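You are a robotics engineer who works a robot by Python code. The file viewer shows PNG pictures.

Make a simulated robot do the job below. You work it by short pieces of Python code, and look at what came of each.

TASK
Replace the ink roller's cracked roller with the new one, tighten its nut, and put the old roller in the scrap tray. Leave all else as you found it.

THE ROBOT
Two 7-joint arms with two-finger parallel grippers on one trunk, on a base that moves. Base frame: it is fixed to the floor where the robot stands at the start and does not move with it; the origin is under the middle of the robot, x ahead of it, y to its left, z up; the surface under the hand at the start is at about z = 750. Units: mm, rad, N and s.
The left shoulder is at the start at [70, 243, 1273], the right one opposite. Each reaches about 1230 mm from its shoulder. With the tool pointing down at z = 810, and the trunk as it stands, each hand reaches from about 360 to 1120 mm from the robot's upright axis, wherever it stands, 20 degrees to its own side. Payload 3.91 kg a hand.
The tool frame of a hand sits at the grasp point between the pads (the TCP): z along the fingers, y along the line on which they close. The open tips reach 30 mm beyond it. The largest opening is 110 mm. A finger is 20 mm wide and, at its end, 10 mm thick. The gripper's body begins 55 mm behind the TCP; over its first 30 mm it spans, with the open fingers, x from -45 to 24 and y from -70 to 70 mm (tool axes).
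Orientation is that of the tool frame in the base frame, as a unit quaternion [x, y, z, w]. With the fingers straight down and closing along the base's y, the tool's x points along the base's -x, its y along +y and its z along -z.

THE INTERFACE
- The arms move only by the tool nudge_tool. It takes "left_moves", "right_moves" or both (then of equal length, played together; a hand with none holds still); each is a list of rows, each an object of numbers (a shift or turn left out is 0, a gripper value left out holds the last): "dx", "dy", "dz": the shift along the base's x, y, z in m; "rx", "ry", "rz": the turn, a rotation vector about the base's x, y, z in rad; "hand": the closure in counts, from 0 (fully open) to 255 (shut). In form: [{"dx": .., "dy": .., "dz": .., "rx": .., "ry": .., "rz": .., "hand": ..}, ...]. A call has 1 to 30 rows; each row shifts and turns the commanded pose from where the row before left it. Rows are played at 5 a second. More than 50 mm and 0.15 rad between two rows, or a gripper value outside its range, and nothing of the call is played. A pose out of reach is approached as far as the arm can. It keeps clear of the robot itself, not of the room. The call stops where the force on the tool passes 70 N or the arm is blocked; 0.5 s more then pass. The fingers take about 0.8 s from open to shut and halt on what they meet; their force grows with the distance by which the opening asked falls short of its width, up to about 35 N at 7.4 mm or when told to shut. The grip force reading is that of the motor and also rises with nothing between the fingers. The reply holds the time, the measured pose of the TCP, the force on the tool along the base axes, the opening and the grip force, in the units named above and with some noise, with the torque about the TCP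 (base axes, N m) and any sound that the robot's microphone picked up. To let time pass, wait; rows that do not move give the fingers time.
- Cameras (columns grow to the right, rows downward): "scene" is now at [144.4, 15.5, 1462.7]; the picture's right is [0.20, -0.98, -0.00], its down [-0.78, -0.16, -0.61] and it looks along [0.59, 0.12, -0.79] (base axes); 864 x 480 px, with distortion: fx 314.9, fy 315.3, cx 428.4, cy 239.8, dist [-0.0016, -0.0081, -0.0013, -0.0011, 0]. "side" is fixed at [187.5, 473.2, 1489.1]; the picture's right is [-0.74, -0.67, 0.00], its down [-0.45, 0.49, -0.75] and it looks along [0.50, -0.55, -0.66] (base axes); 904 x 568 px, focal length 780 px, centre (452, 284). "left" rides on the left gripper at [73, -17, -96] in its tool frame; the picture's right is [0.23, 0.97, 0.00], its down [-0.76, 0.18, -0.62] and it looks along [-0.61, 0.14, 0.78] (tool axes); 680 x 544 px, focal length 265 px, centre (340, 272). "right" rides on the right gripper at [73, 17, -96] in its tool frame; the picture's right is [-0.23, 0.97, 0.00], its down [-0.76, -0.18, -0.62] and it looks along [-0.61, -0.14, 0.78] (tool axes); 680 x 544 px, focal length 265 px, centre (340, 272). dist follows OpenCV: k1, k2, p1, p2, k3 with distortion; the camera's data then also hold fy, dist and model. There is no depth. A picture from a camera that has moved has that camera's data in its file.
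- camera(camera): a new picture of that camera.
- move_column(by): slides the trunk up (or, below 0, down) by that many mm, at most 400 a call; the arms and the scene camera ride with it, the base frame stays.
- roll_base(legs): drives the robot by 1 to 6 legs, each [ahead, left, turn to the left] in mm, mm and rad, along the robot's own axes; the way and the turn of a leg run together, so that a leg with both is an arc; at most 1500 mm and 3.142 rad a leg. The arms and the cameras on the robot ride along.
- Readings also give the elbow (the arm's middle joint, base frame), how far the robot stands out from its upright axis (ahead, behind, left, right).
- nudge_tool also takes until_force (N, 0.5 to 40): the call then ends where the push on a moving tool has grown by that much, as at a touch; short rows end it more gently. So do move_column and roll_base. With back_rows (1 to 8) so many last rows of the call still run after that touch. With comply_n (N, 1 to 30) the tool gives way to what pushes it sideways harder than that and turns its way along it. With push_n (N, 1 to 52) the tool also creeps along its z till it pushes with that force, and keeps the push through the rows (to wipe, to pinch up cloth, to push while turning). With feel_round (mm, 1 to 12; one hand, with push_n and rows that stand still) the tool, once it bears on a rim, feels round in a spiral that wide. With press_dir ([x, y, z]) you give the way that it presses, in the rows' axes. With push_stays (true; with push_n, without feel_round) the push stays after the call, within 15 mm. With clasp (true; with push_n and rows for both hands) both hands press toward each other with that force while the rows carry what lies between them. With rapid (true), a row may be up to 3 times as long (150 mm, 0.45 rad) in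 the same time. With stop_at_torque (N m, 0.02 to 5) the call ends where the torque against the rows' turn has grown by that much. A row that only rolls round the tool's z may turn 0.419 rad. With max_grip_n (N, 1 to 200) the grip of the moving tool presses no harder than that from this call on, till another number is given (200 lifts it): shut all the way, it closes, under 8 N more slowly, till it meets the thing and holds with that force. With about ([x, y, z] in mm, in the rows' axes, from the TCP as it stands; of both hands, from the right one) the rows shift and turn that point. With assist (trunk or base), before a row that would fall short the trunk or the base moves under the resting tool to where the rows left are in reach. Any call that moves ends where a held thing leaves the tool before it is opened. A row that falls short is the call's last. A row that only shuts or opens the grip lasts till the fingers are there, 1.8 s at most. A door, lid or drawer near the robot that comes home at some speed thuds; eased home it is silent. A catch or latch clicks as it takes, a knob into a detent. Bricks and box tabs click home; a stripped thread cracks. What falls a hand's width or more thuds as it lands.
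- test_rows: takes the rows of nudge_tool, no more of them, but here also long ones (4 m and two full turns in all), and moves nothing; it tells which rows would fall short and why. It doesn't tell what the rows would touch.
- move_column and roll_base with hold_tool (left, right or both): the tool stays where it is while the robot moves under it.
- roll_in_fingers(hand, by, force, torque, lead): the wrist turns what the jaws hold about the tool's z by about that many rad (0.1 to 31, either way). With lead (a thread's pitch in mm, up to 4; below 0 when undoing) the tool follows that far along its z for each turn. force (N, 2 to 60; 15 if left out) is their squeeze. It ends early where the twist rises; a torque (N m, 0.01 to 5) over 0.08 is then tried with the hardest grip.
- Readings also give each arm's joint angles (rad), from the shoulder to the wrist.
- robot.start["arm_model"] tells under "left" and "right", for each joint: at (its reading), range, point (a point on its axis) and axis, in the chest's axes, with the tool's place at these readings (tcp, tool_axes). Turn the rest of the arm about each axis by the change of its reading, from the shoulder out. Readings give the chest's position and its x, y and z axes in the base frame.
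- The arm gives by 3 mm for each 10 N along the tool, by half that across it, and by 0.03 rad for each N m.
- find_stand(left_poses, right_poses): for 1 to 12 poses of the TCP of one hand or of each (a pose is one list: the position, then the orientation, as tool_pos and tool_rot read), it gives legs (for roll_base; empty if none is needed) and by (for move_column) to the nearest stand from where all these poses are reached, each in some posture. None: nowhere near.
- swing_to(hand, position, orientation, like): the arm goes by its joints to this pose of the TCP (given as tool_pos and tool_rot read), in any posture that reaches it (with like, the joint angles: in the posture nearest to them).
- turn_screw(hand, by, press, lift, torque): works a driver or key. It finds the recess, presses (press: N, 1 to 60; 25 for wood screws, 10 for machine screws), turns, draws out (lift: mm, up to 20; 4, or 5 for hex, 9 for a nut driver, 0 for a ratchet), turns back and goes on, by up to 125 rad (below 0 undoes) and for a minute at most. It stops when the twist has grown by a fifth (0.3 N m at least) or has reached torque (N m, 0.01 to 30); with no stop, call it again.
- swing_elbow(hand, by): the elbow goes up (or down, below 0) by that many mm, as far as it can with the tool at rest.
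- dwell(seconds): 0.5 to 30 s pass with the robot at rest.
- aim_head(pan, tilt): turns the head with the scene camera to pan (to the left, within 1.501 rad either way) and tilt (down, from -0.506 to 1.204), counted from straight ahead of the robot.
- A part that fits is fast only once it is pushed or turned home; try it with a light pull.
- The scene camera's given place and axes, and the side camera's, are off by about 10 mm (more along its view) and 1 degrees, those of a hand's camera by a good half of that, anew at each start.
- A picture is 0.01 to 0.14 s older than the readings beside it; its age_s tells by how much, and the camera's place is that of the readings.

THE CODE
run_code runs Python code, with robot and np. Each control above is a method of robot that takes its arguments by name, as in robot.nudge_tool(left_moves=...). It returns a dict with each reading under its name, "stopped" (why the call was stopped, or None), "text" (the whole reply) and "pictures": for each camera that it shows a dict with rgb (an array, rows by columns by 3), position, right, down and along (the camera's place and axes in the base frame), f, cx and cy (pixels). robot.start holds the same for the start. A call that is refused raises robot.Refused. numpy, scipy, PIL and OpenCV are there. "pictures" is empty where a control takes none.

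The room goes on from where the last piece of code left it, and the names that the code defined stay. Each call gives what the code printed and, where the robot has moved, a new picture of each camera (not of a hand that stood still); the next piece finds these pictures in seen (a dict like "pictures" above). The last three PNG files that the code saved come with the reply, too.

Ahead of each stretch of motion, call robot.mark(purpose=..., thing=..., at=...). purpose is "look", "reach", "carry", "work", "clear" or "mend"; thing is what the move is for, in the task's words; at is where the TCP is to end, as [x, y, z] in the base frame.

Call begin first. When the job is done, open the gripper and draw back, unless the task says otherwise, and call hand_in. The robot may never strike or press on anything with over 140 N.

Request:
begin()

```text
The code runs in /workdir/runs/start0.
t: 0.0
left_tool_pos: [745.9, 218.2, 1025.9]
left_tool_rot: [0.0, 1.0, 0.001, -0.001]
left_ft_force: [-0.3, -0.2, -0.2]
left_wrist_torque: [-0.01, 0.0, -0.01]
left_gripper_width: 109.9
left_grip_force: 0.1
left_joint angles: [0.895, 0.672, -0.764, 1.892, 1.14, -2.016, 0.908]
left_elbow: [429.1, 558.7, 1019.9]
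right_tool_pos: [556.7, -318.7, 967.9]
right_tool_rot: [-0.001, 1.0, 0.0, -0.001]
right_ft_force: [0.0, -0.5, 0.4]
right_wrist_torque: [0.02, -0.01, 0.02]
right_gripper_width: 110.2
right_grip_force: 0.0
right_joint angles: [0.398, 0.901, -0.419, 2.297, 1.122, -2.007, 0.899]
right_elbow: [235.8, -656.7, 965.6]
trunk travel left (down, up): [-718.0, 222.0]
robot x, y, heading: [1.7, 0.6, 0.002]
stands out: [813.0, 270.0, 657.0, 756.0]
chest position: [9.9, -0.7, 1272.6]
chest axes: [[1.0, 0.0, -0.0081], [0.0, 1.0, 0.0008], [0.0081, -0.0008, 1.0]]
head pan, tilt: [0.201, 0.911]
at 0 s; pictures: scene, right, left, side
```

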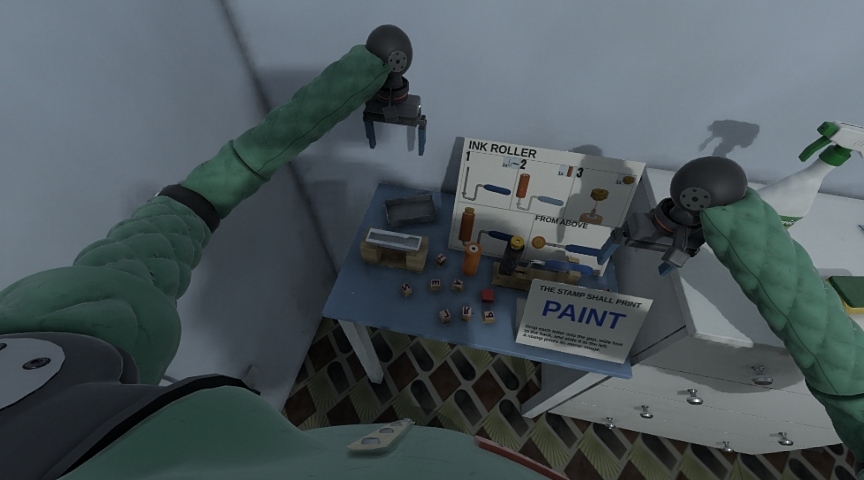

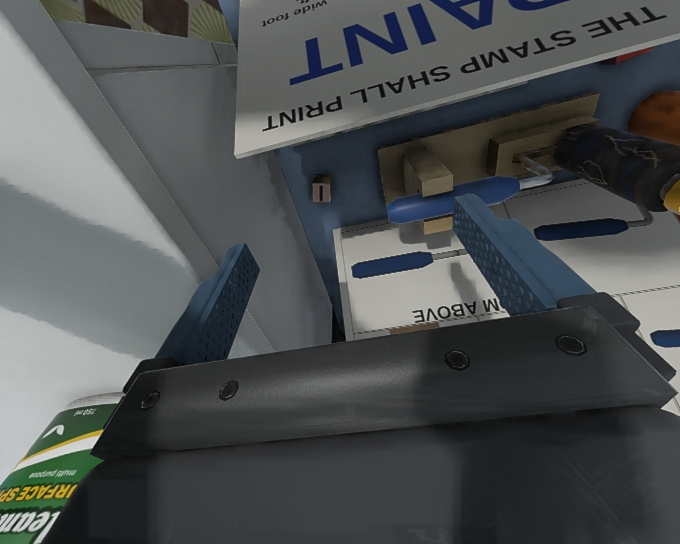

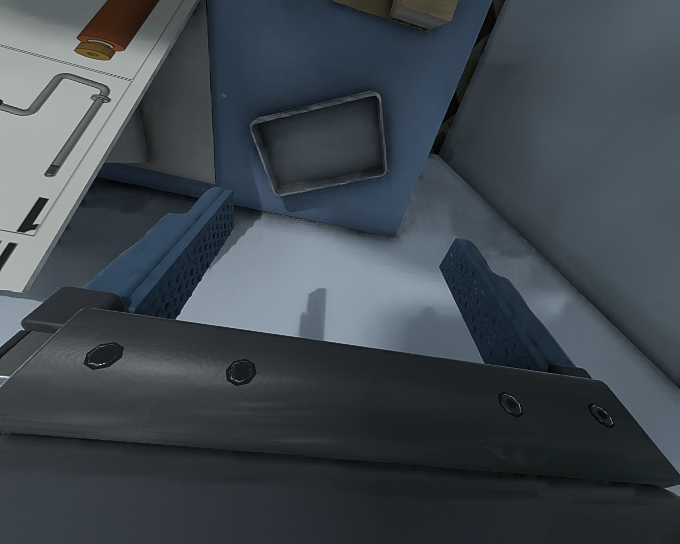

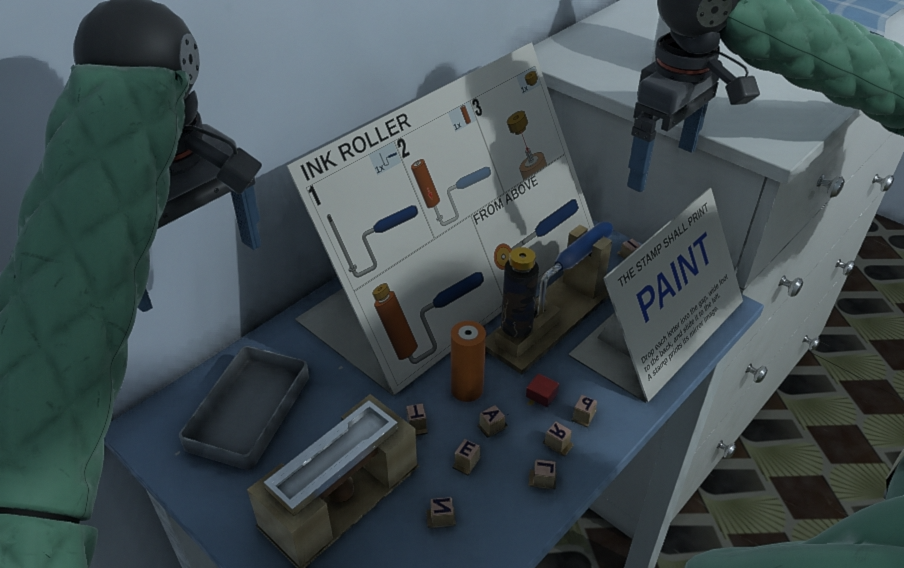

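```python
from PIL import Image
import cv2, json
S=robot.start
print({k:v for k,v in S.items() if k not in('pictures','text')})
P=S['pictures']
for k,p in P.items():
    print(k,{a:b for a,b in p.items() if a!='rgb'})
def crop(p,box,s,name):
    im=Image.fromarray(p['rgb']).crop(box)
    im=im.resize((int(im.width*s),int(im.height*s)),Image.BICUBIC); im.save(name)
crop(P['side'],(420,190,660,420),4,'a.png')
crop(P['scene'],(440,210,620,320),6,'b.png')
crop(P['side'],(280,30,620,400),3,'c.png')
```

```text
{'stopped': None, 't': 0.0, 'left_tool_pos': [745.9, 218.2, 1025.9], 'left_tool_rot': [0.0, 1.0, 0.001, -0.001], 'left_ft_force': [-0.3, -0.2, -0.2], 'left_wrist_torque': [-0.01, 0.0, -0.01], 'left_gripper_width': 109.9, 'left_grip_force': 0.1, 'left_joint angles': [0.895, 0.672, -0.764, 1.892, 1.14, -2.016, 0.908], 'left_elbow': [429.1, 558.7, 1019.9], 'right_tool_pos': [556.7, -318.7, 967.9], 'right_tool_rot': [-0.001, 1.0, 0.0, -0.001], 'right_ft_force': [0.0, -0.5, 0.4], 'right_wrist_torque': [0.02, -0.01, 0.02], 'right_gripper_width': 110.2, 'right_grip_force': 0.0, 'right_joint angles': [0.398, 0.901, -0.419, 2.297, 1.122, -2.007, 0.899], 'right_elbow': [235.8, -656.7, 965.6], 'trunk travel left (down, up)': [-718.0, 222.0], 'robot x, y, heading': [1.7, 0.6, 0.002], 'stands out': [813.0, 270.0, 657.0, 756.0], 'chest position': [9.9, -0.7, 1272.6], 'chest axes': [[1.0, 0.0, -0.0081], [0.0, 1.0, 0.0008], [0.0081, -0.0008, 1.0]], 'head pan, tilt': [0.201, 0.911], 'arm_model': {'left': {'at': [0.89588, 0.6716, -0.76498, 1.89264, 1.14005, -2.01533, 0.9067], 'range': [[-1.15192, 2.96706], [-0.40143, 2.56563], [-2.56563, 2.56563], [0.03491, 2.51327], [-2.86234, 2.86234], [-2.00713, 2.00713], [-3.00197, 3.00197]], 'point': [[59.7, 156.9, 1.1], [59.7, 243.5, 1.0], [159.5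, 344.4, -77.6], [421.5, 559.7, -249.9], [540.2, 461.7, -193.4], [726.9, 220.5, -44.5], [727.7, 220.5, -99.5]], 'axis': [[0.0, -1.0, 0.0008], [0.6185, 0.0006, 0.7858], [-0.6151, -0.6219, 0.4847], [-0.0756, -0.5654, -0.8213], [-0.55, 0.7107, -0.4386], [-0.7873, -0.6164, -0.0116], [-0.0151, 0.0005, 0.9999]], 'slides': [False, False, False, False, False, False, False], 'tcp': [729.8, 220.4, -234.5], 'tool_axes': [[-0.9999, -0.0001, -0.0151], [-0.0001, 1.0, -0.0005], [0.0151, -0.0005, -0.9999]]}, 'right': {'at': [0.39881, 0.90094, -0.41836, 2.29738, 1.12277, -2.00661, 0.89815], 'range': [[-1.15192, 2.96706], [-0.40143, 2.56563], [-2.56563, 2.56563], [0.03491, 2.51327], [-2.86234, 2.86234], [-2.00713, 2.00713], [-3.00197, 3.00197]], 'point': [[59.7, -154.8, 1.4], [59.7, -241.5, 1.4], [99.6, -368.7, -91.0], [228.4, -656.3, -304.0], [348.2, -558.4, -249.5], [537.7, -317.5, -103.6], [538.5, -317.6, -158.6]], 'axis': [[0.0, -1.0, 0.0008], [-0.9184, -0.0003, -0.3957], [0.2457, -0.7844, -0.5696], [0.0897, -0.5667, 0.8191], [0.5582, 0.7097, 0.4298], [0.7823, -0.6228, 0.0124], [0.015, -0.001, -0.9999]], 'slides': [False, False, False, False, False, False, False], 'tcp': [540.5, -317.7, -293.6], 'tool_axes': [[-0.9999, -0.0003, -0.015], [-0.0002, 1.0, -0.001], [0.015, -0.001, -0.9999]]}}}
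scene {'position': array([ 144.4,   15.5, 1462.7]), 'right': array([ 0.1988, -0.98  , -0.0024]), 'down': array([-0.7789, -0.1565, -0.6072]), 'along': array([ 0.5947,  0.1226, -0.7945]), 'f': 314.9, 'cx': 428.4, 'cy': 239.8, 'fy': 315.3, 'dist': array([-0.0016, -0.0081, -0.0013, -0.0011,  0.    ]), 'model': 'radial', 'age_s': 0.04}
right {'position': array([ 482.7, -302.6, 1063.8]), 'right': array([0.2249, 0.9744, 0.    ]), 'down': array([ 0.7625, -0.1759,  0.6225]), 'along': array([ 0.6066, -0.1399, -0.7826]), 'f': 264.6, 'cx': 340.0, 'cy': 272.0, 'age_s': 0.036}
left {'position': array([ 673.3,  202.1, 1120. ]), 'right': array([-0.2277,  0.9737,  0.0025]), 'down': array([0.7619, 0.1767, 0.623 ]), 'along': array([ 0.6063,  0.1438, -0.7822]), 'f': 264.6, 'cx': 340.0, 'cy': 272.0, 'age_s': 0.018}
side {'position': array([ 187.5,  473.2, 1489.1]), 'right': array([-0.74  , -0.6726,  0.    ]), 'down': array([-0.4463,  0.491 , -0.7482]), 'along': array([ 0.5032, -0.5537, -0.6635]), 'f': 780.3, 'cx': 452.0, 'cy': 284.0, 'age_s': 0.033}
at 0 s; pictures: a.png, b.png, c.png
```

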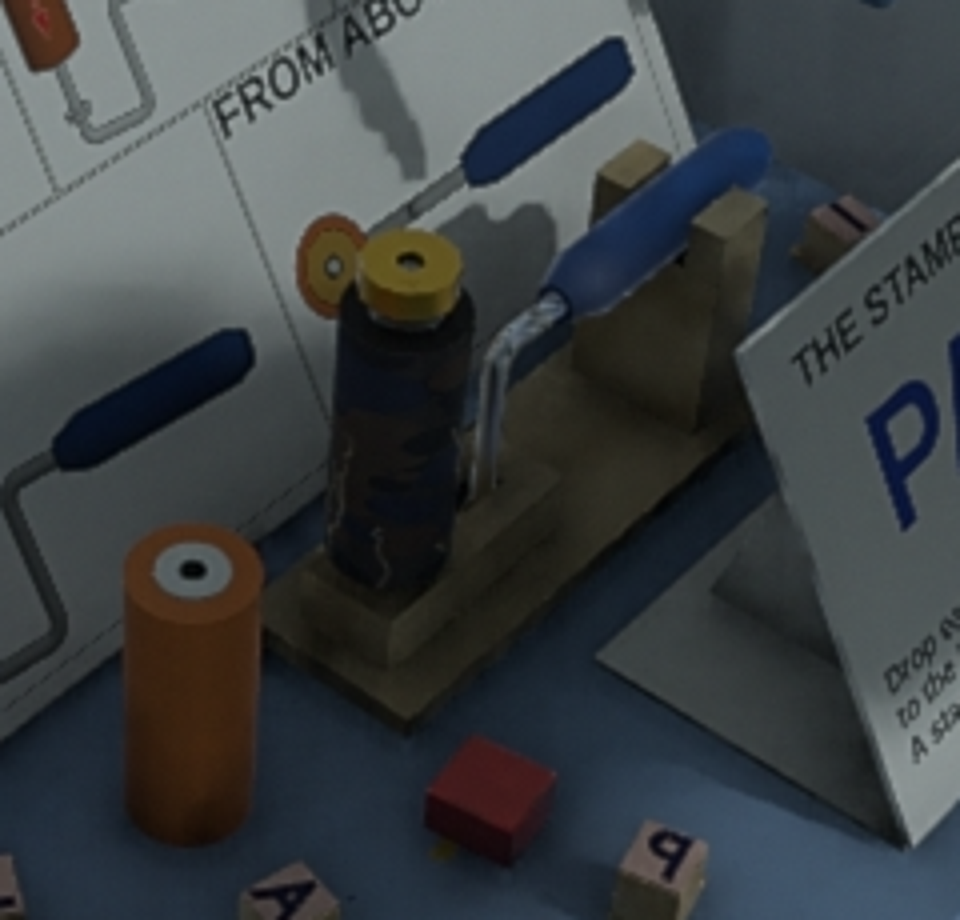

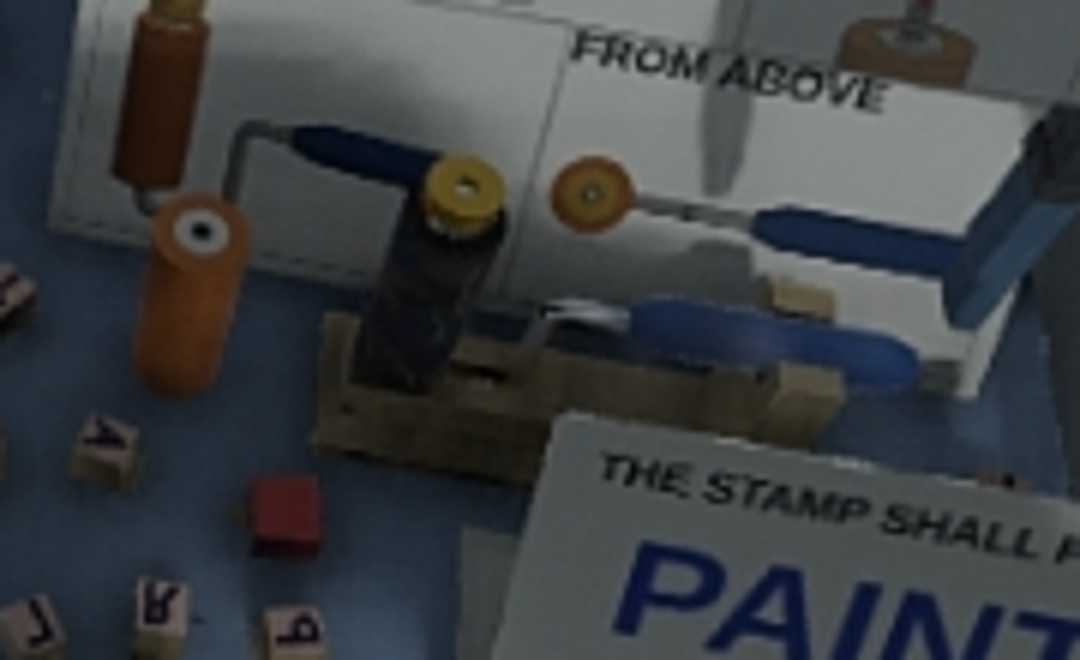

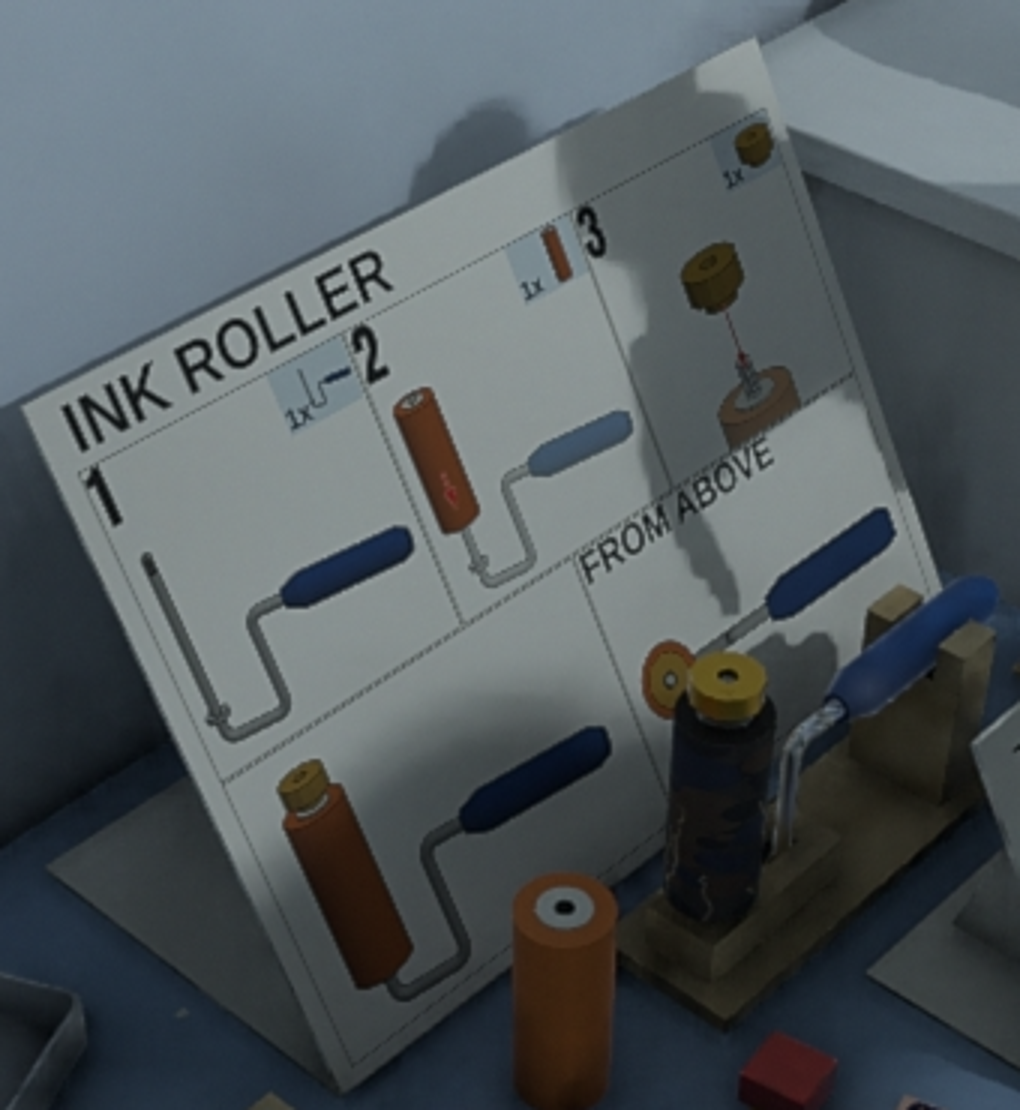

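```python
def ray(p,u,v):
    fy=p.get('fy',p['f'])
    if 'dist' in p:
        K=np.array([[p['f'],0,p['cx']],[0,fy,p['cy']],[0,0,1]])
        x,y=cv2.undistortPoints(np.array([[[u,v]]],float),K,np.array(p['dist']))[0,0]
    else:
        x=(u-p['cx'])/p['f'];y=(v-p['cy'])/fy
    d=np.array(p['right'])*x+np.array(p['down'])*y+np.array(p['along'])
    return np.array(p['position'],float),d/np.linalg.norm(d)
def proj(p,X):
    d=np.array(X,float)-p['position']
    x,y,z=d@p['right'],d@p['down'],d@p['along']
    x/=z;y/=z
    if 'dist' in p:
        k1,k2,p1,p2,k3=p['dist'];r=x*x+y*y;c=1+k1*r+k2*r*r+k3*r**3
        x,y=x*c+2*p1*x*y+p2*(r+2*x*x),y*c+p1*(r+2*y*y)+2*p2*x*y
    return np.array([p['cx']+p['f']*x,p['cy']+p.get('fy',p['f'])*y])
def tri(*rs):
    A=np.zeros((3,3));b=np.zeros(3)
    for o,d in rs:
        M=np.eye(3)-np.outer(d,d);A+=M;b+=M@o
    X=np.linalg.solve(A,b)
    return X.round(1),[round(float(np.linalg.norm(np.cross(X-o,d))),1) for o,d in rs]
def onz(p,u,v,z):
    o,d=ray(p,u,v);return (o+d*(z-o[2])/d[2]).round(1)
sd,sc,rc,lc=P['side'],P['scene'],P['right'],P['left']
print('nut',tri(ray(sd,420+410/4,190+261/4),ray(sc,440+466/6,210+185/6)))
print('new',tri(ray(sd,420+193/4,190+570/4),ray(sc,440+201/6,210+230/6)))
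print('red',tri(ray(sd,420+491/4,190+785/4),ray(sc,440+286/6,210+508/6)))
print('board TL',tri(ray(sd,287,165),ray(sc,465,137)))
print('board TR',tri(ray(sd,532,43),ray(sc,645,163)))
print('board BL',tri(ray(sd,394,393),ray(sc,448,248)))
print('sign TL',tri(ray(sd,604,278),ray(sc,533,279)))
print('sign TR',tri(ray(sd,711,188),ray(sc,653,299),ray(rc,236,156)))
crop(P['side'],(160,320,340,490),5,'a.png')
crop(P['scene'],(350,100,470,280),6,'b.png')
crop(P['right'],(440,60,680,260),4,'c.png')
```

```text
nut (array([589.8, -91.4, 919.4]), [2.7, 2.7])
new (array([592.6,  -1. , 861.2]), [1.5, 1.5])
red (array([518.9, -51.9, 784.2]), [0.5, 0.5])
board TL (array([ 803.5,   60. , 1017.6]), [5.2, 5.2])
board TR (array([ 773.2, -334.8, 1030.8]), [8.2, 8.2])
board BL (array([651.3,  64.8, 766.5]), [2.3, 2.3])
sign TL (array([ 500.7, -125. ,  916.2]), [2.2, 2.2])
sign TR (array([ 503.8, -361.7,  914.2]), [5.6, 8.2, 6.0])
at 0 s; pictures: a.png, b.png, c.png
```

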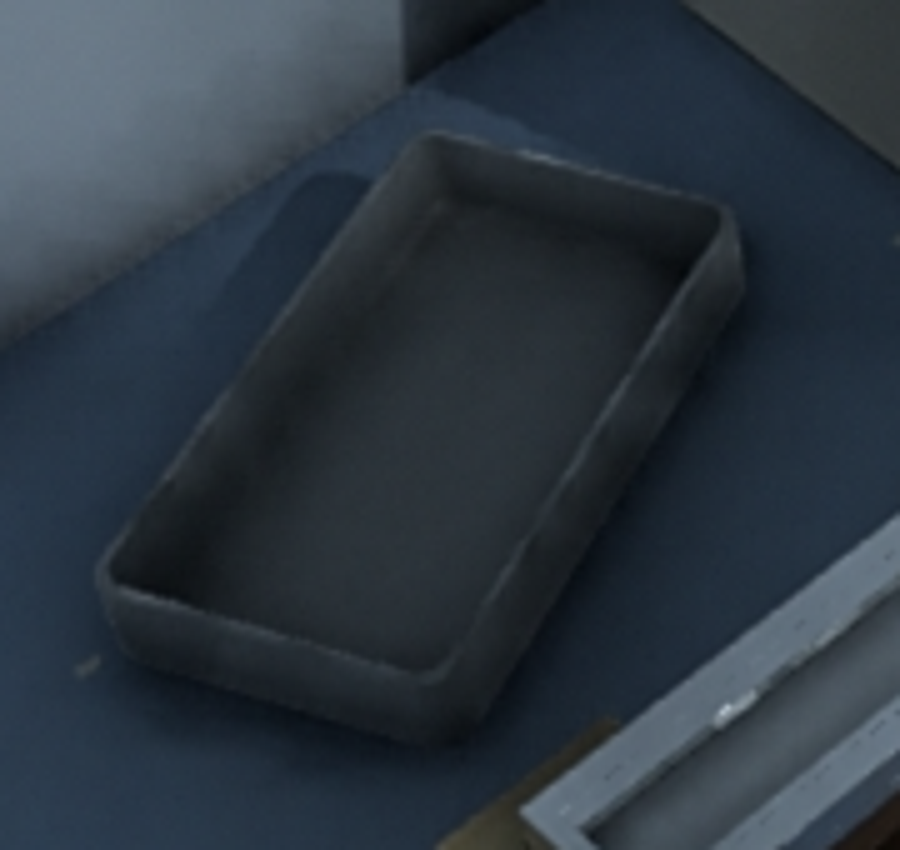

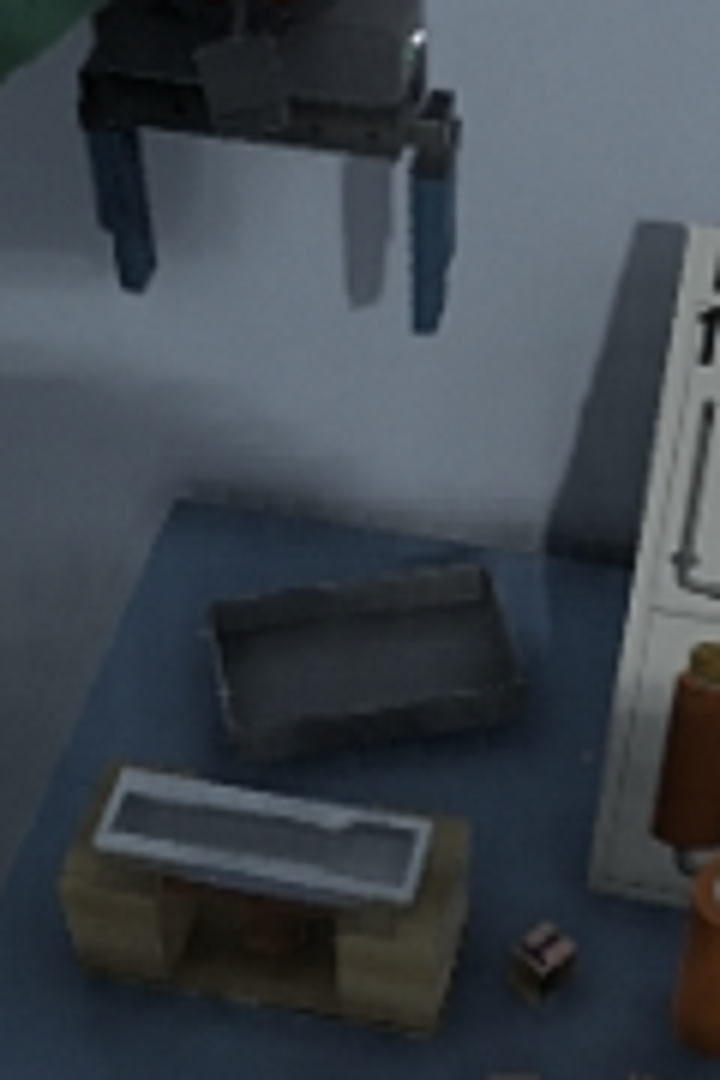

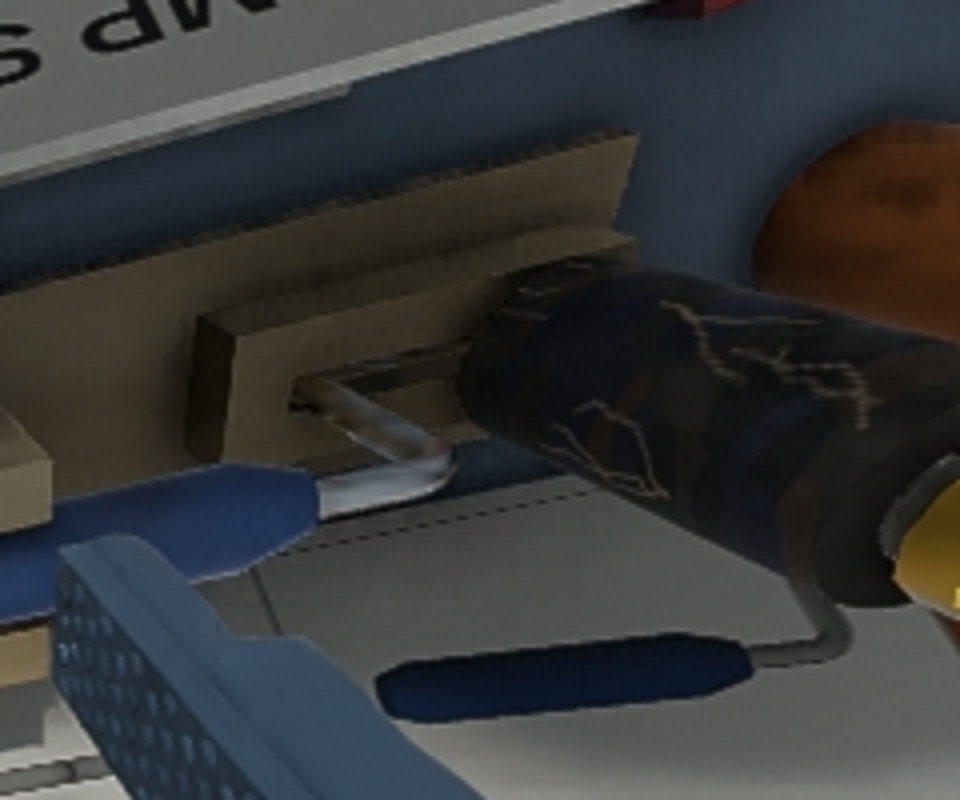

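```python
def avg(cam,n=6):
    ps=[robot.camera(camera=cam)['pictures'][cam] for _ in range(n)]
    p=dict(ps[-1]);p['rgb']=np.mean([q['rgb'].astype(float) for q in ps],0).round().astype(np.uint8)
    for k in('position','right','down','along'): p[k]=np.mean([q[k] for q in ps],0)
    p['spread']=np.std([q['position'] for q in ps],0)
    return p
A0={c:avg(c) for c in('side','scene','left','right')}
for c in A0: print(c,A0[c]['position'],A0[c]['spread'])
from PIL import ImageDraw
def gcrop(p,box,s,name,gain=1.6,step=10,pts=()):
    a=np.clip(255*(p['rgb']/255.)**0.8*gain,0,255).astype(np.uint8)
    im=Image.fromarray(a).crop(box); im=im.resize((int(im.width*s),int(im.height*s)),Image.BICUBIC)
    d=ImageDraw.Draw(im)
    for u in range((box[0]//step+1)*step,box[2],step):
        x=(u-box[0])*s; d.line([x,0,x,8],fill=(255,255,0)); d.text((x+2,8),str(u),fill=(255,255,0))
    for v in range((box[1]//step+1)*step,box[3],step):
        y=(v-box[1])*s; d.line([0,y,8,y],fill=(255,255,0)); d.text((10,y-5),str(v),fill=(255,255,0))
    for (u,v) in pts:
        x=(u-box[0])*s;y=(v-box[1])*s; d.ellipse([x-1.5,y-1.5,x+1.5,y+1.5],fill=(255,0,0))
    im.save(name)
from scipy.spatial.transform import Rotation as Rot
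def tips(pos,q,w):
    R=Rot.from_quat(q).as_matrix()
    return [np.array(pos)+R@np.array([sx*10,sy*(w/2+t),30]) for sy in(-1,1) for sx in(-1,1) for t in (0,10)]
TL=tips(S['left_tool_pos'],S['left_tool_rot'],110);TR=tips(S['right_tool_pos'],S['right_tool_rot'],110)
gcrop(A0['side'],(600,90,740,210),7,'a.png',pts=[proj(sd,t) for t in TR])
gcrop(A0['side'],(120,190,280,330),7,'b.png',pts=[proj(sd,t) for t in TL])
gcrop(A0['scene'],(350,110,700,290),4,'c.png',pts=[proj(sc,t) for t in TL+TR],step=20)
```

```text
side [ 187.5  473.2 1489.1] [0.00000000e+00 0.00000000e+00 2.27373675e-13]
scene [ 144.4   15.5 1462.7] [0. 0. 0.]
left [ 673.3  202.1 1120. ] [1.13686838e-13 0.00000000e+00 0.00000000e+00]
right [ 482.7 -302.6 1063.8] [0.00000000e+00 5.68434189e-14 0.00000000e+00]
at 0 s; pictures: a.png, b.png, c.png
```

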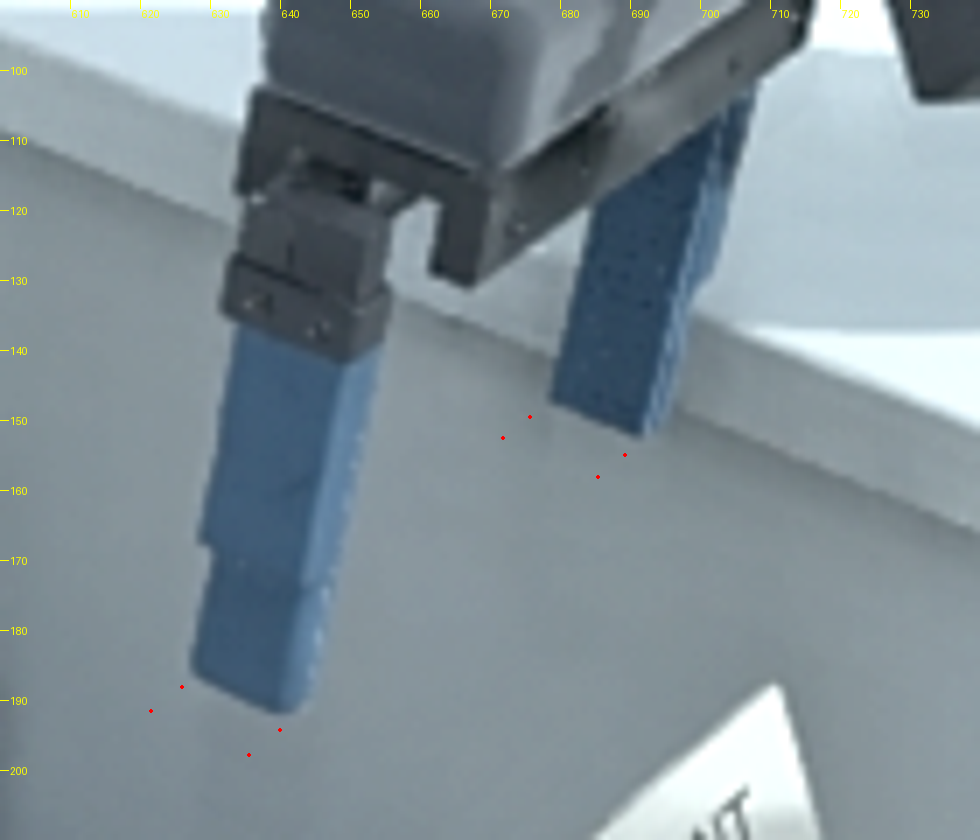

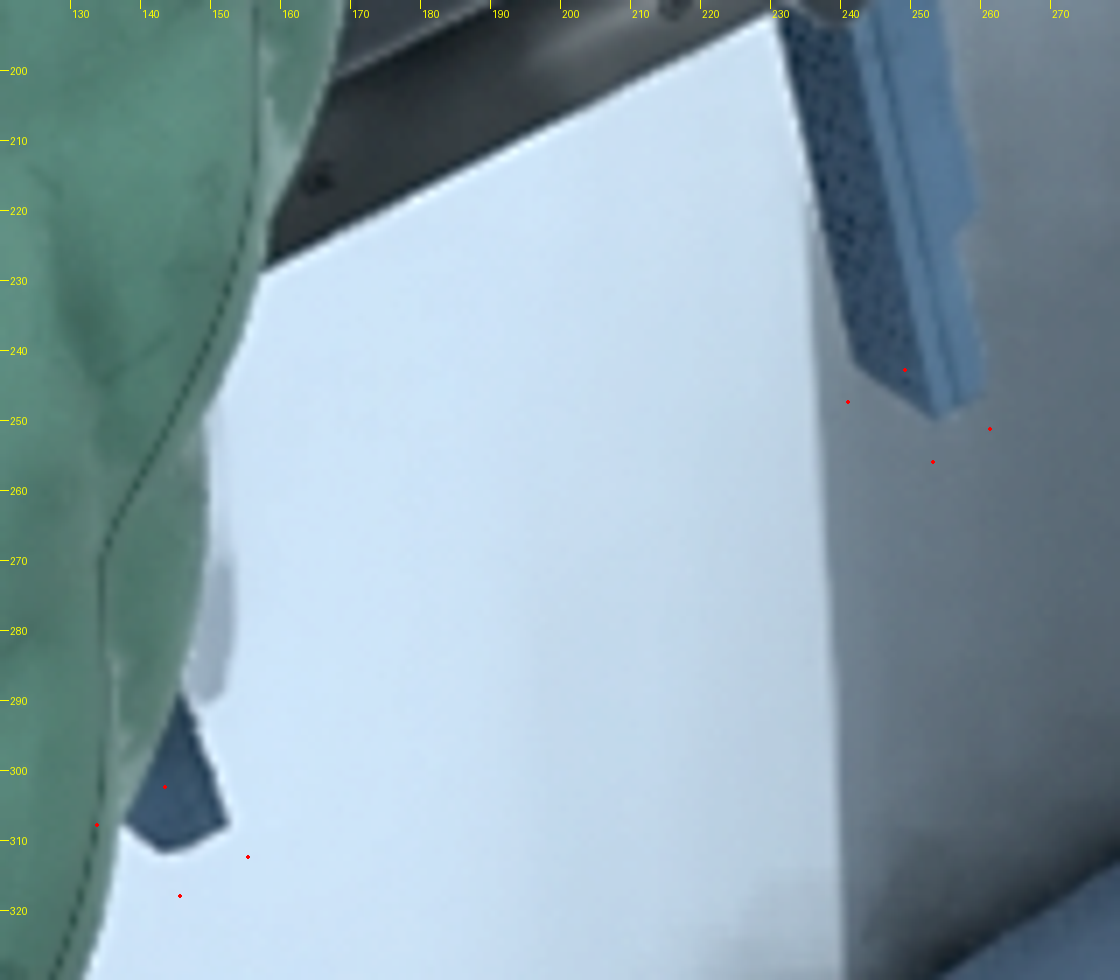

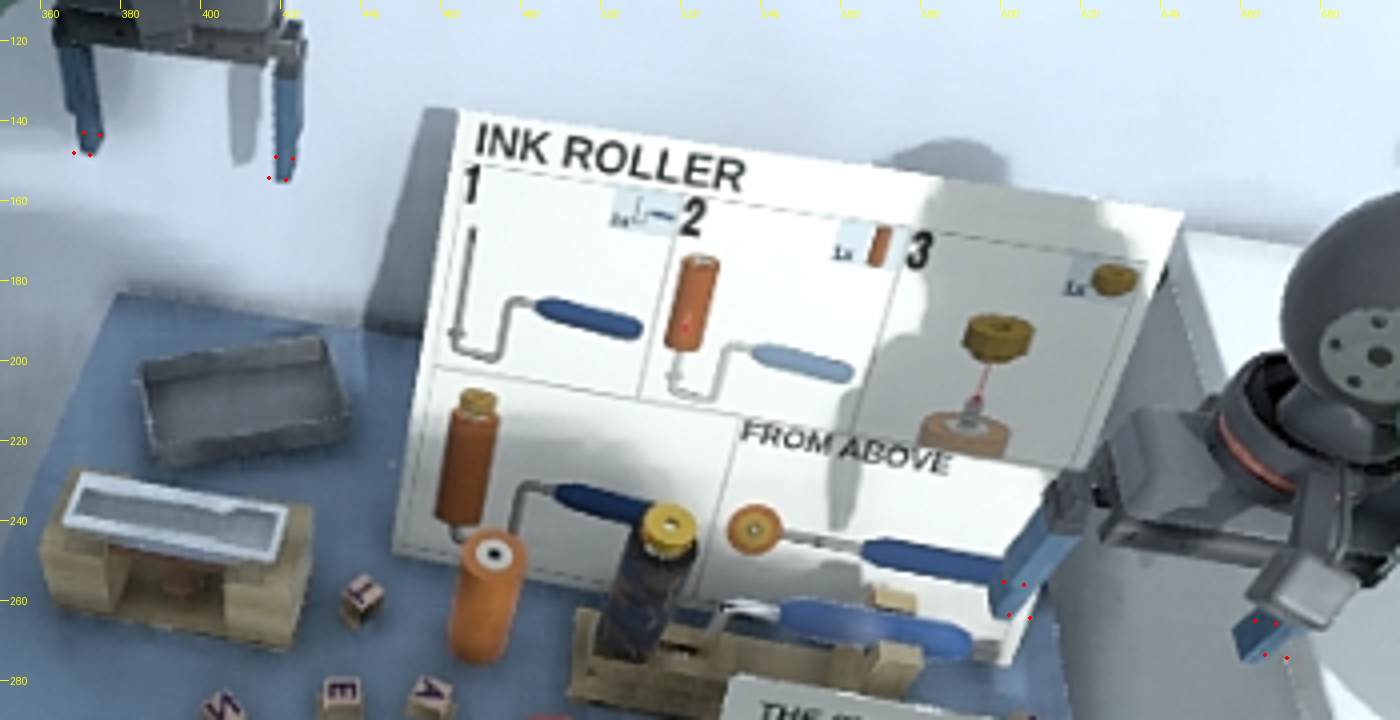

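```python
gcrop(A0['right'],(200,160,520,320),4.5,'a.png',gain=1.3,pts=[proj(rc,t) for t in TR],step=20)
gcrop(A0['left'],(180,70,500,300),4.5,'b.png',gain=1.3,pts=[proj(lc,t) for t in TL],step=20)
gcrop(A0['side'],(390,220,660,540),4,'c.png',gain=1.4,step=20)
print([ (t.round(0),proj(rc,t).round(1)) for t in TR])
print([ (t.round(0),proj(lc,t).round(1)) for t in TL])
```

```text
[(array([ 567., -374.,  938.]), array([256.4, 269. ])), (array([ 567., -384.,  938.]), array([241.2, 272. ])), (array([ 547., -374.,  938.]), array([241.4, 241.4])), (array([ 547., -384.,  938.]), array([225. , 244.9])), (array([ 567., -264.,  938.]), array([444.4, 232.8])), (array([ 567., -254.,  938.]), array([463.5, 229.1])), (array([ 547., -264.,  938.]), array([444.9, 198.7])), (array([ 547., -254.,  938.]), array([465.8, 194.3]))]
[(array([756., 163., 996.]), array([233.7, 232.1])), (array([756., 153., 996.]), array([214.2, 228.3])), (array([736., 163., 996.]), array([233. , 197.2])), (array([736., 153., 996.]), array([211.7, 192.7])), (array([756., 273., 996.]), array([424.4, 269. ])), (array([756., 283., 996.]), array([439.9, 272. ])), (array([736., 273., 996.]), array([439.8, 241. ])), (array([736., 283., 996.]), array([456.4, 244.5]))]
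at 0 s; pictures: a.png, b.png, c.png
```

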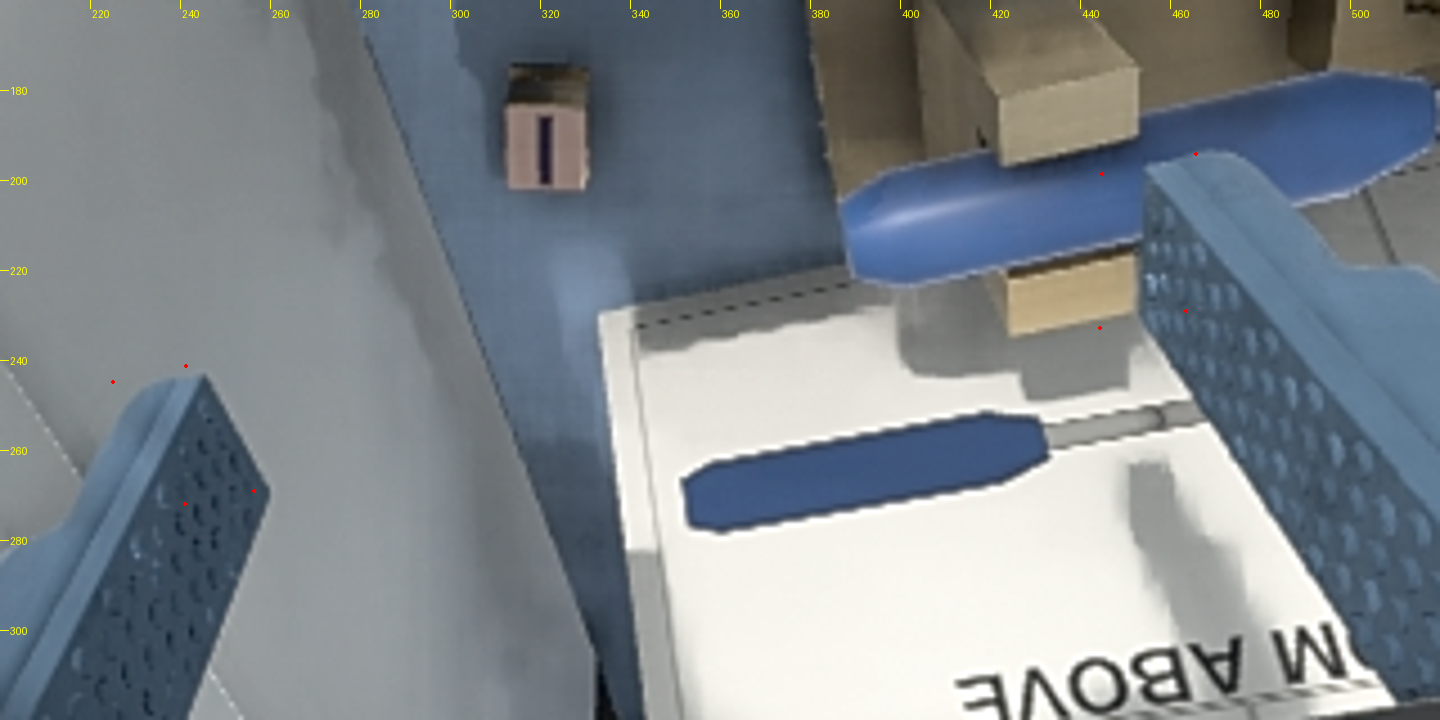

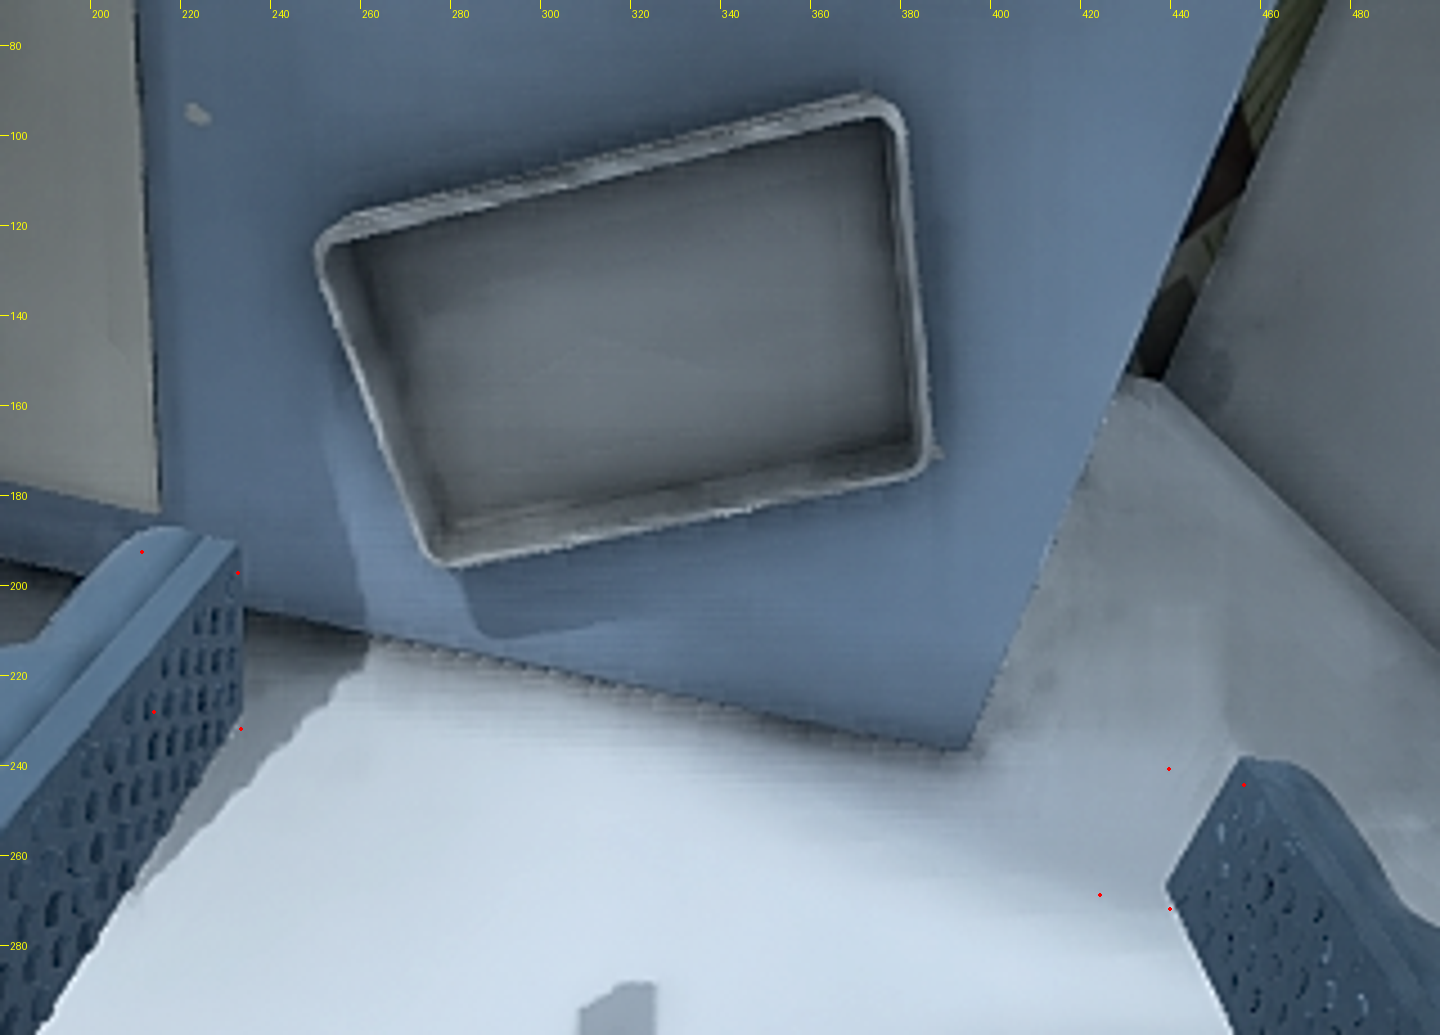

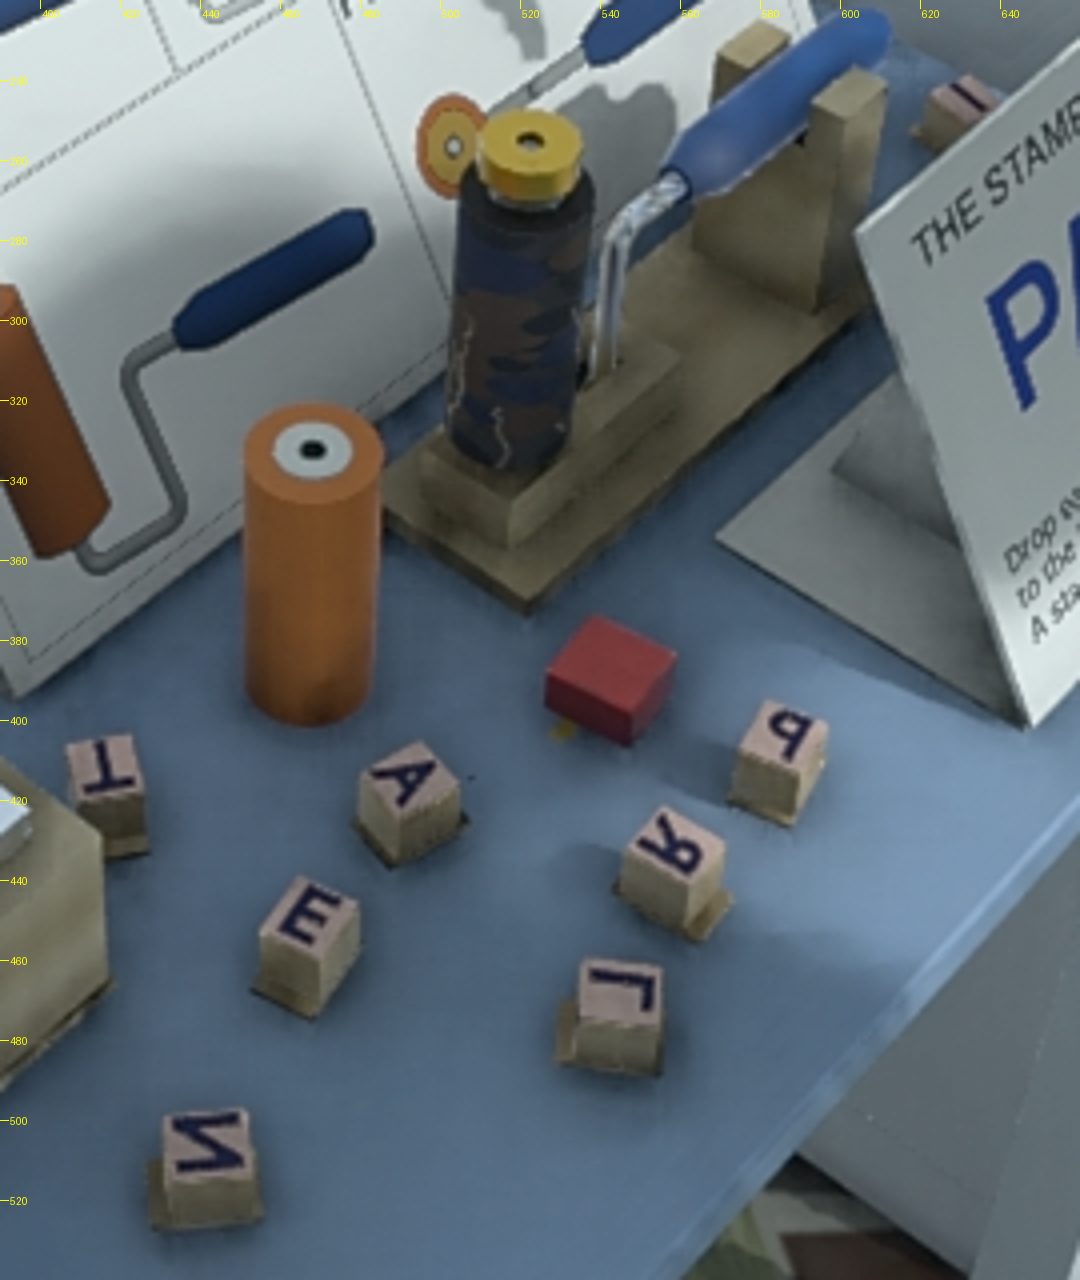

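```python
from scipy.optimize import least_squares
def Rc(p): 
    M=np.array([p['right'],p['down'],p['along']]).T
    U,_,Vt=np.linalg.svd(M);return U@Vt
def pose(r,h): return np.array(r[h+'_tool_pos'],float),Rot.from_quat(r[h+'_tool_rot']).as_matrix()
NOM={}
for h in('left','right'):
    t,R=pose(S,h);NOM[h]=(R.T@(P[h]['position']-t),R.T@Rc(P[h]))
for c in('side','scene'): NOM[c]=(P[c]['position'].copy(),Rc(P[c]))
CAMS=['side','scene','left','right']
def mkcam(c,x,tp=None):
    i=CAMS.index(c);t=NOM[c][0]+x[6*i:6*i+3];R=Rot.from_rotvec(x[6*i+3:6*i+6]).as_matrix()@NOM[c][1]
    if tp is not None: t=tp[0]+tp[1]@t;R=tp[1]@R
    p={k:v for k,v in P[c].items() if k!='rgb'}
    p.update(position=t,right=R[:,0],down=R[:,1],along=R[:,2]);return p
L0,R0=pose(S,'left'),pose(S,'right')
# finger obs: cam, campose, handpose, tool x, tool y, uv
FO=[('side',None,R0,-10,-55,(678.7,147.3)),('side',None,R0,10,-55,(691.7,152.4)),('side',None,R0,10,55,(644.5,189)),
('side',None,L0,-10,-55,(242.2,242)),('side',None,L0,10,-55,(253.5,250)),('side',None,L0,10,55,(152.8,307.7)),
('scene',None,L0,10,-55,(418.8,155.3)),('scene',None,L0,10,55,(374,148.7)),('scene',None,L0,-10,55,(375.8,143.7)),
('scene',None,R0,10,55,(602.5,264.7)),('scene',None,R0,10,-55,(660.2,275.5)),('scene',None,R0,-10,-55,(658,267.5)),
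('right',R0,R0,10,-55,(245.5,243.3)),('right',R0,R0,-10,-55,(260,269.3)),('right',R0,R0,10,55,(454.3,197.3)),('right',R0,R0,-10,55,(453.3,231)),
('left',L0,L0,10,-55,(233,190.5)),('left',L0,L0,-10,-55,(234,227.5)),('left',L0,L0,10,55,(455.8,238.3)),('left',L0,L0,-10,55,(439,267))]
TO={'nut':[('side',None,(522.6,255.2)),('scene',None,(517.7,240.9))],
'new':[('side',None,(468.2,332.5)),('scene',None,(473.5,248.4))],
'red':[('side',None,(542.8,386.2)),('scene',None,(487.7,294.7))],
'post1':[('side',None,(599.5,248.7)),('right',R0,(452.7,174.5)),('scene',None,(570.5,275.3))],
'post2':[('side',None,(611.7,240.7)),('right',R0,(421.8,181)),('scene',None,(580.6,276.5))],
'signTR':[('side',None,(711,187.8)),('scene',None,(653,299)),('right',R0,(236,156))],
'restc':[('side',None,(522,370)),('right',R0,(599.5,93.3)),('scene',None,(492,283))],
'I':[('side',None,(632,244.3)),('right',R0,(321.2,192.6))],
'spot':[('side',None,(340.5,367.8)),('left',L0,(223.8,95.2)),('scene',None,(447.8,225.9))],
'tabc':[('side',None,(104,421)),('left',L0,(395,236.3)),('scene',None,(379.3,183.2))],
'foot':[('side',None,(295.7,318.7)),('left',L0,(215.5,184))],
'bTL':[('side',None,(287,165.2)),('scene',None,(464.7,137.2))],
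'bTR':[('side',None,(532,42.8)),('scene',None,(646,163))],
'bBL':[('side',None,(394.2,394)),('scene',None,(448.3,248.4))],
'bBR':[('right',R0,(333,229.5)),('scene',None,(602.3,276.3))],
}
def BA(verbose=True):
    global XC,PT
    names=list(TO)
    x0=np.zeros(26+3*len(names));x0[24]=30;x0[25]=1
    for i,n in enumerate(names): x0[26+3*i:29+3*i]=tri(*[ray(mkcam(c,x0,tp),*uv) for c,tp,uv in TO[n]])[0]
    def res(x):
        r=[]
        for i,c in enumerate(CAMS):
            k=1 if i<2 else .6
            r+=list(x[6*i:6*i+3]/(8*k))+list(x[6*i+3:6*i+6]/(.012*k))
        r+=[(x[24]-30)/.7,(x[25]-1)/.05]
        for c,tp,hp,a,b,uv in FO:
            r+=list((proj(mkcam(c,x,tp),hp[0]+hp[1]@np.array([a*x[25],b,x[24]]))-uv)/.6)
        for i,n in enumerate(names):
            for c,tp,uv in TO[n]: r+=list((proj(mkcam(c,x,tp),x[26+3*i:29+3*i])-uv)/.6)
        return np.array(r)
    s=least_squares(res,x0,loss='soft_l1',f_scale=1.5,x_scale='jac');XC=s.x
    C=np.sqrt(np.diag(np.linalg.inv(s.jac.T@s.jac)))
    PT={n:XC[26+3*i:29+3*i] for i,n in enumerate(names)}
    if verbose:
        print('rms',np.sqrt(np.mean(s.fun**2)).round(2),'max',abs(s.fun).max().round(1),XC[24:26].round(2))
        for i,c in enumerate(CAMS): print(c,XC[6*i:6*i+3].round(1),XC[6*i+3:6*i+6].round(4))
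        for i,n in enumerate(names): print(n,PT[n].round(1),C[26+3*i:29+3*i].round(1),[float(np.linalg.norm(proj(mkcam(c,XC,tp),PT[n])-uv).round(1)) for c,tp,uv in TO[n]])
BA()
def row(d,r=(0,0,0),hand=None):
    o=dict(dx=d[0]/1e3,dy=d[1]/1e3,dz=d[2]/1e3,rx=r[0],ry=r[1],rz=r[2])
    o={k:float(v) for k,v in o.items()}
    if hand is not None:o['hand']=int(round(hand))
    return o
n=PT['nut']
print(robot.test_rows(right_moves=[row(n+[0,0,70]-R0[0]),row([0,0,-52])])['text'])
print(robot.test_rows(left_moves=[row(n+[0,0,70]-L0[0]),row([0,0,-90]),row([0,0,135]),row([140,290,0]),row([0,0,-170])])['text'])
```

```text
rms 0.67 max 2.8 [29.87  0.95]
side [ 6.5 -9.6 -1. ] [0.0089 0.0106 0.0083]
scene [-8.8 -1.2  9. ] [-0.0093 -0.0024  0.0082]
left [-7.8 -2.   7.7] [0.0028 0.0008 0.0039]
right [-0.  -3.5  3.5] [-0.0034 -0.0099  0.0077]
nut [601.  -98.7 904.8] [1.8 1.9 2.5] [0.1, 0.1]
new [600.1  -4.7 848.6] [1.9 1.7 2.7] [0.1, 0.1]
red [526.9 -59.2 766.2] [1.8 1.9 3.1] [0.1, 0.2]
post1 [ 575.6 -233.5  845.7] [1.  0.7 1.6] [1.8, 0.4, 0.9]
post2 [ 575.3 -257.8  845.1] [0.8 0.6 1.3] [0.5, 0.3, 0.2]
signTR [ 511.4 -373.   901.1] [0.6 0.9 1.8] [1.1, 0.4, 0.2]
restc [566.6 -68.9 757. ] [1.3 1.1 1.8] [0.4, 0.1, 0.8]
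I [ 592.9 -352.5  772.7] [1.3 1.4 2.2] [0.0, 0.0]
spot [740.   77.3 749.1] [1.6 1.2 2.8] [0.2, 0.2, 0.3]
tabc [861.8 325.9 769.2] [2.3 1.4 2.9] [0.3, 0.0, 1.5]
foot [848.   62.  751.1] [3.6 2.5 5.1] [0.3, 0.3]
bTL [ 807.3   62.  1013.3] [2.6 1.5 2.2] [0.1, 0.2]
bTR [ 802.5 -358.1 1010.6] [2.9 3.  2.7] [0.2, 0.3]
bBL [658.9  62.  750.5] [2.3 1.6 3.4] [0.0, 0.1]
bBR [ 652.7 -354.4  753.1] [4.  2.2 6.5] [0.0, 0.1]
every row is in reach
every row is in reach
at 0 s; pictures: scene, side
```

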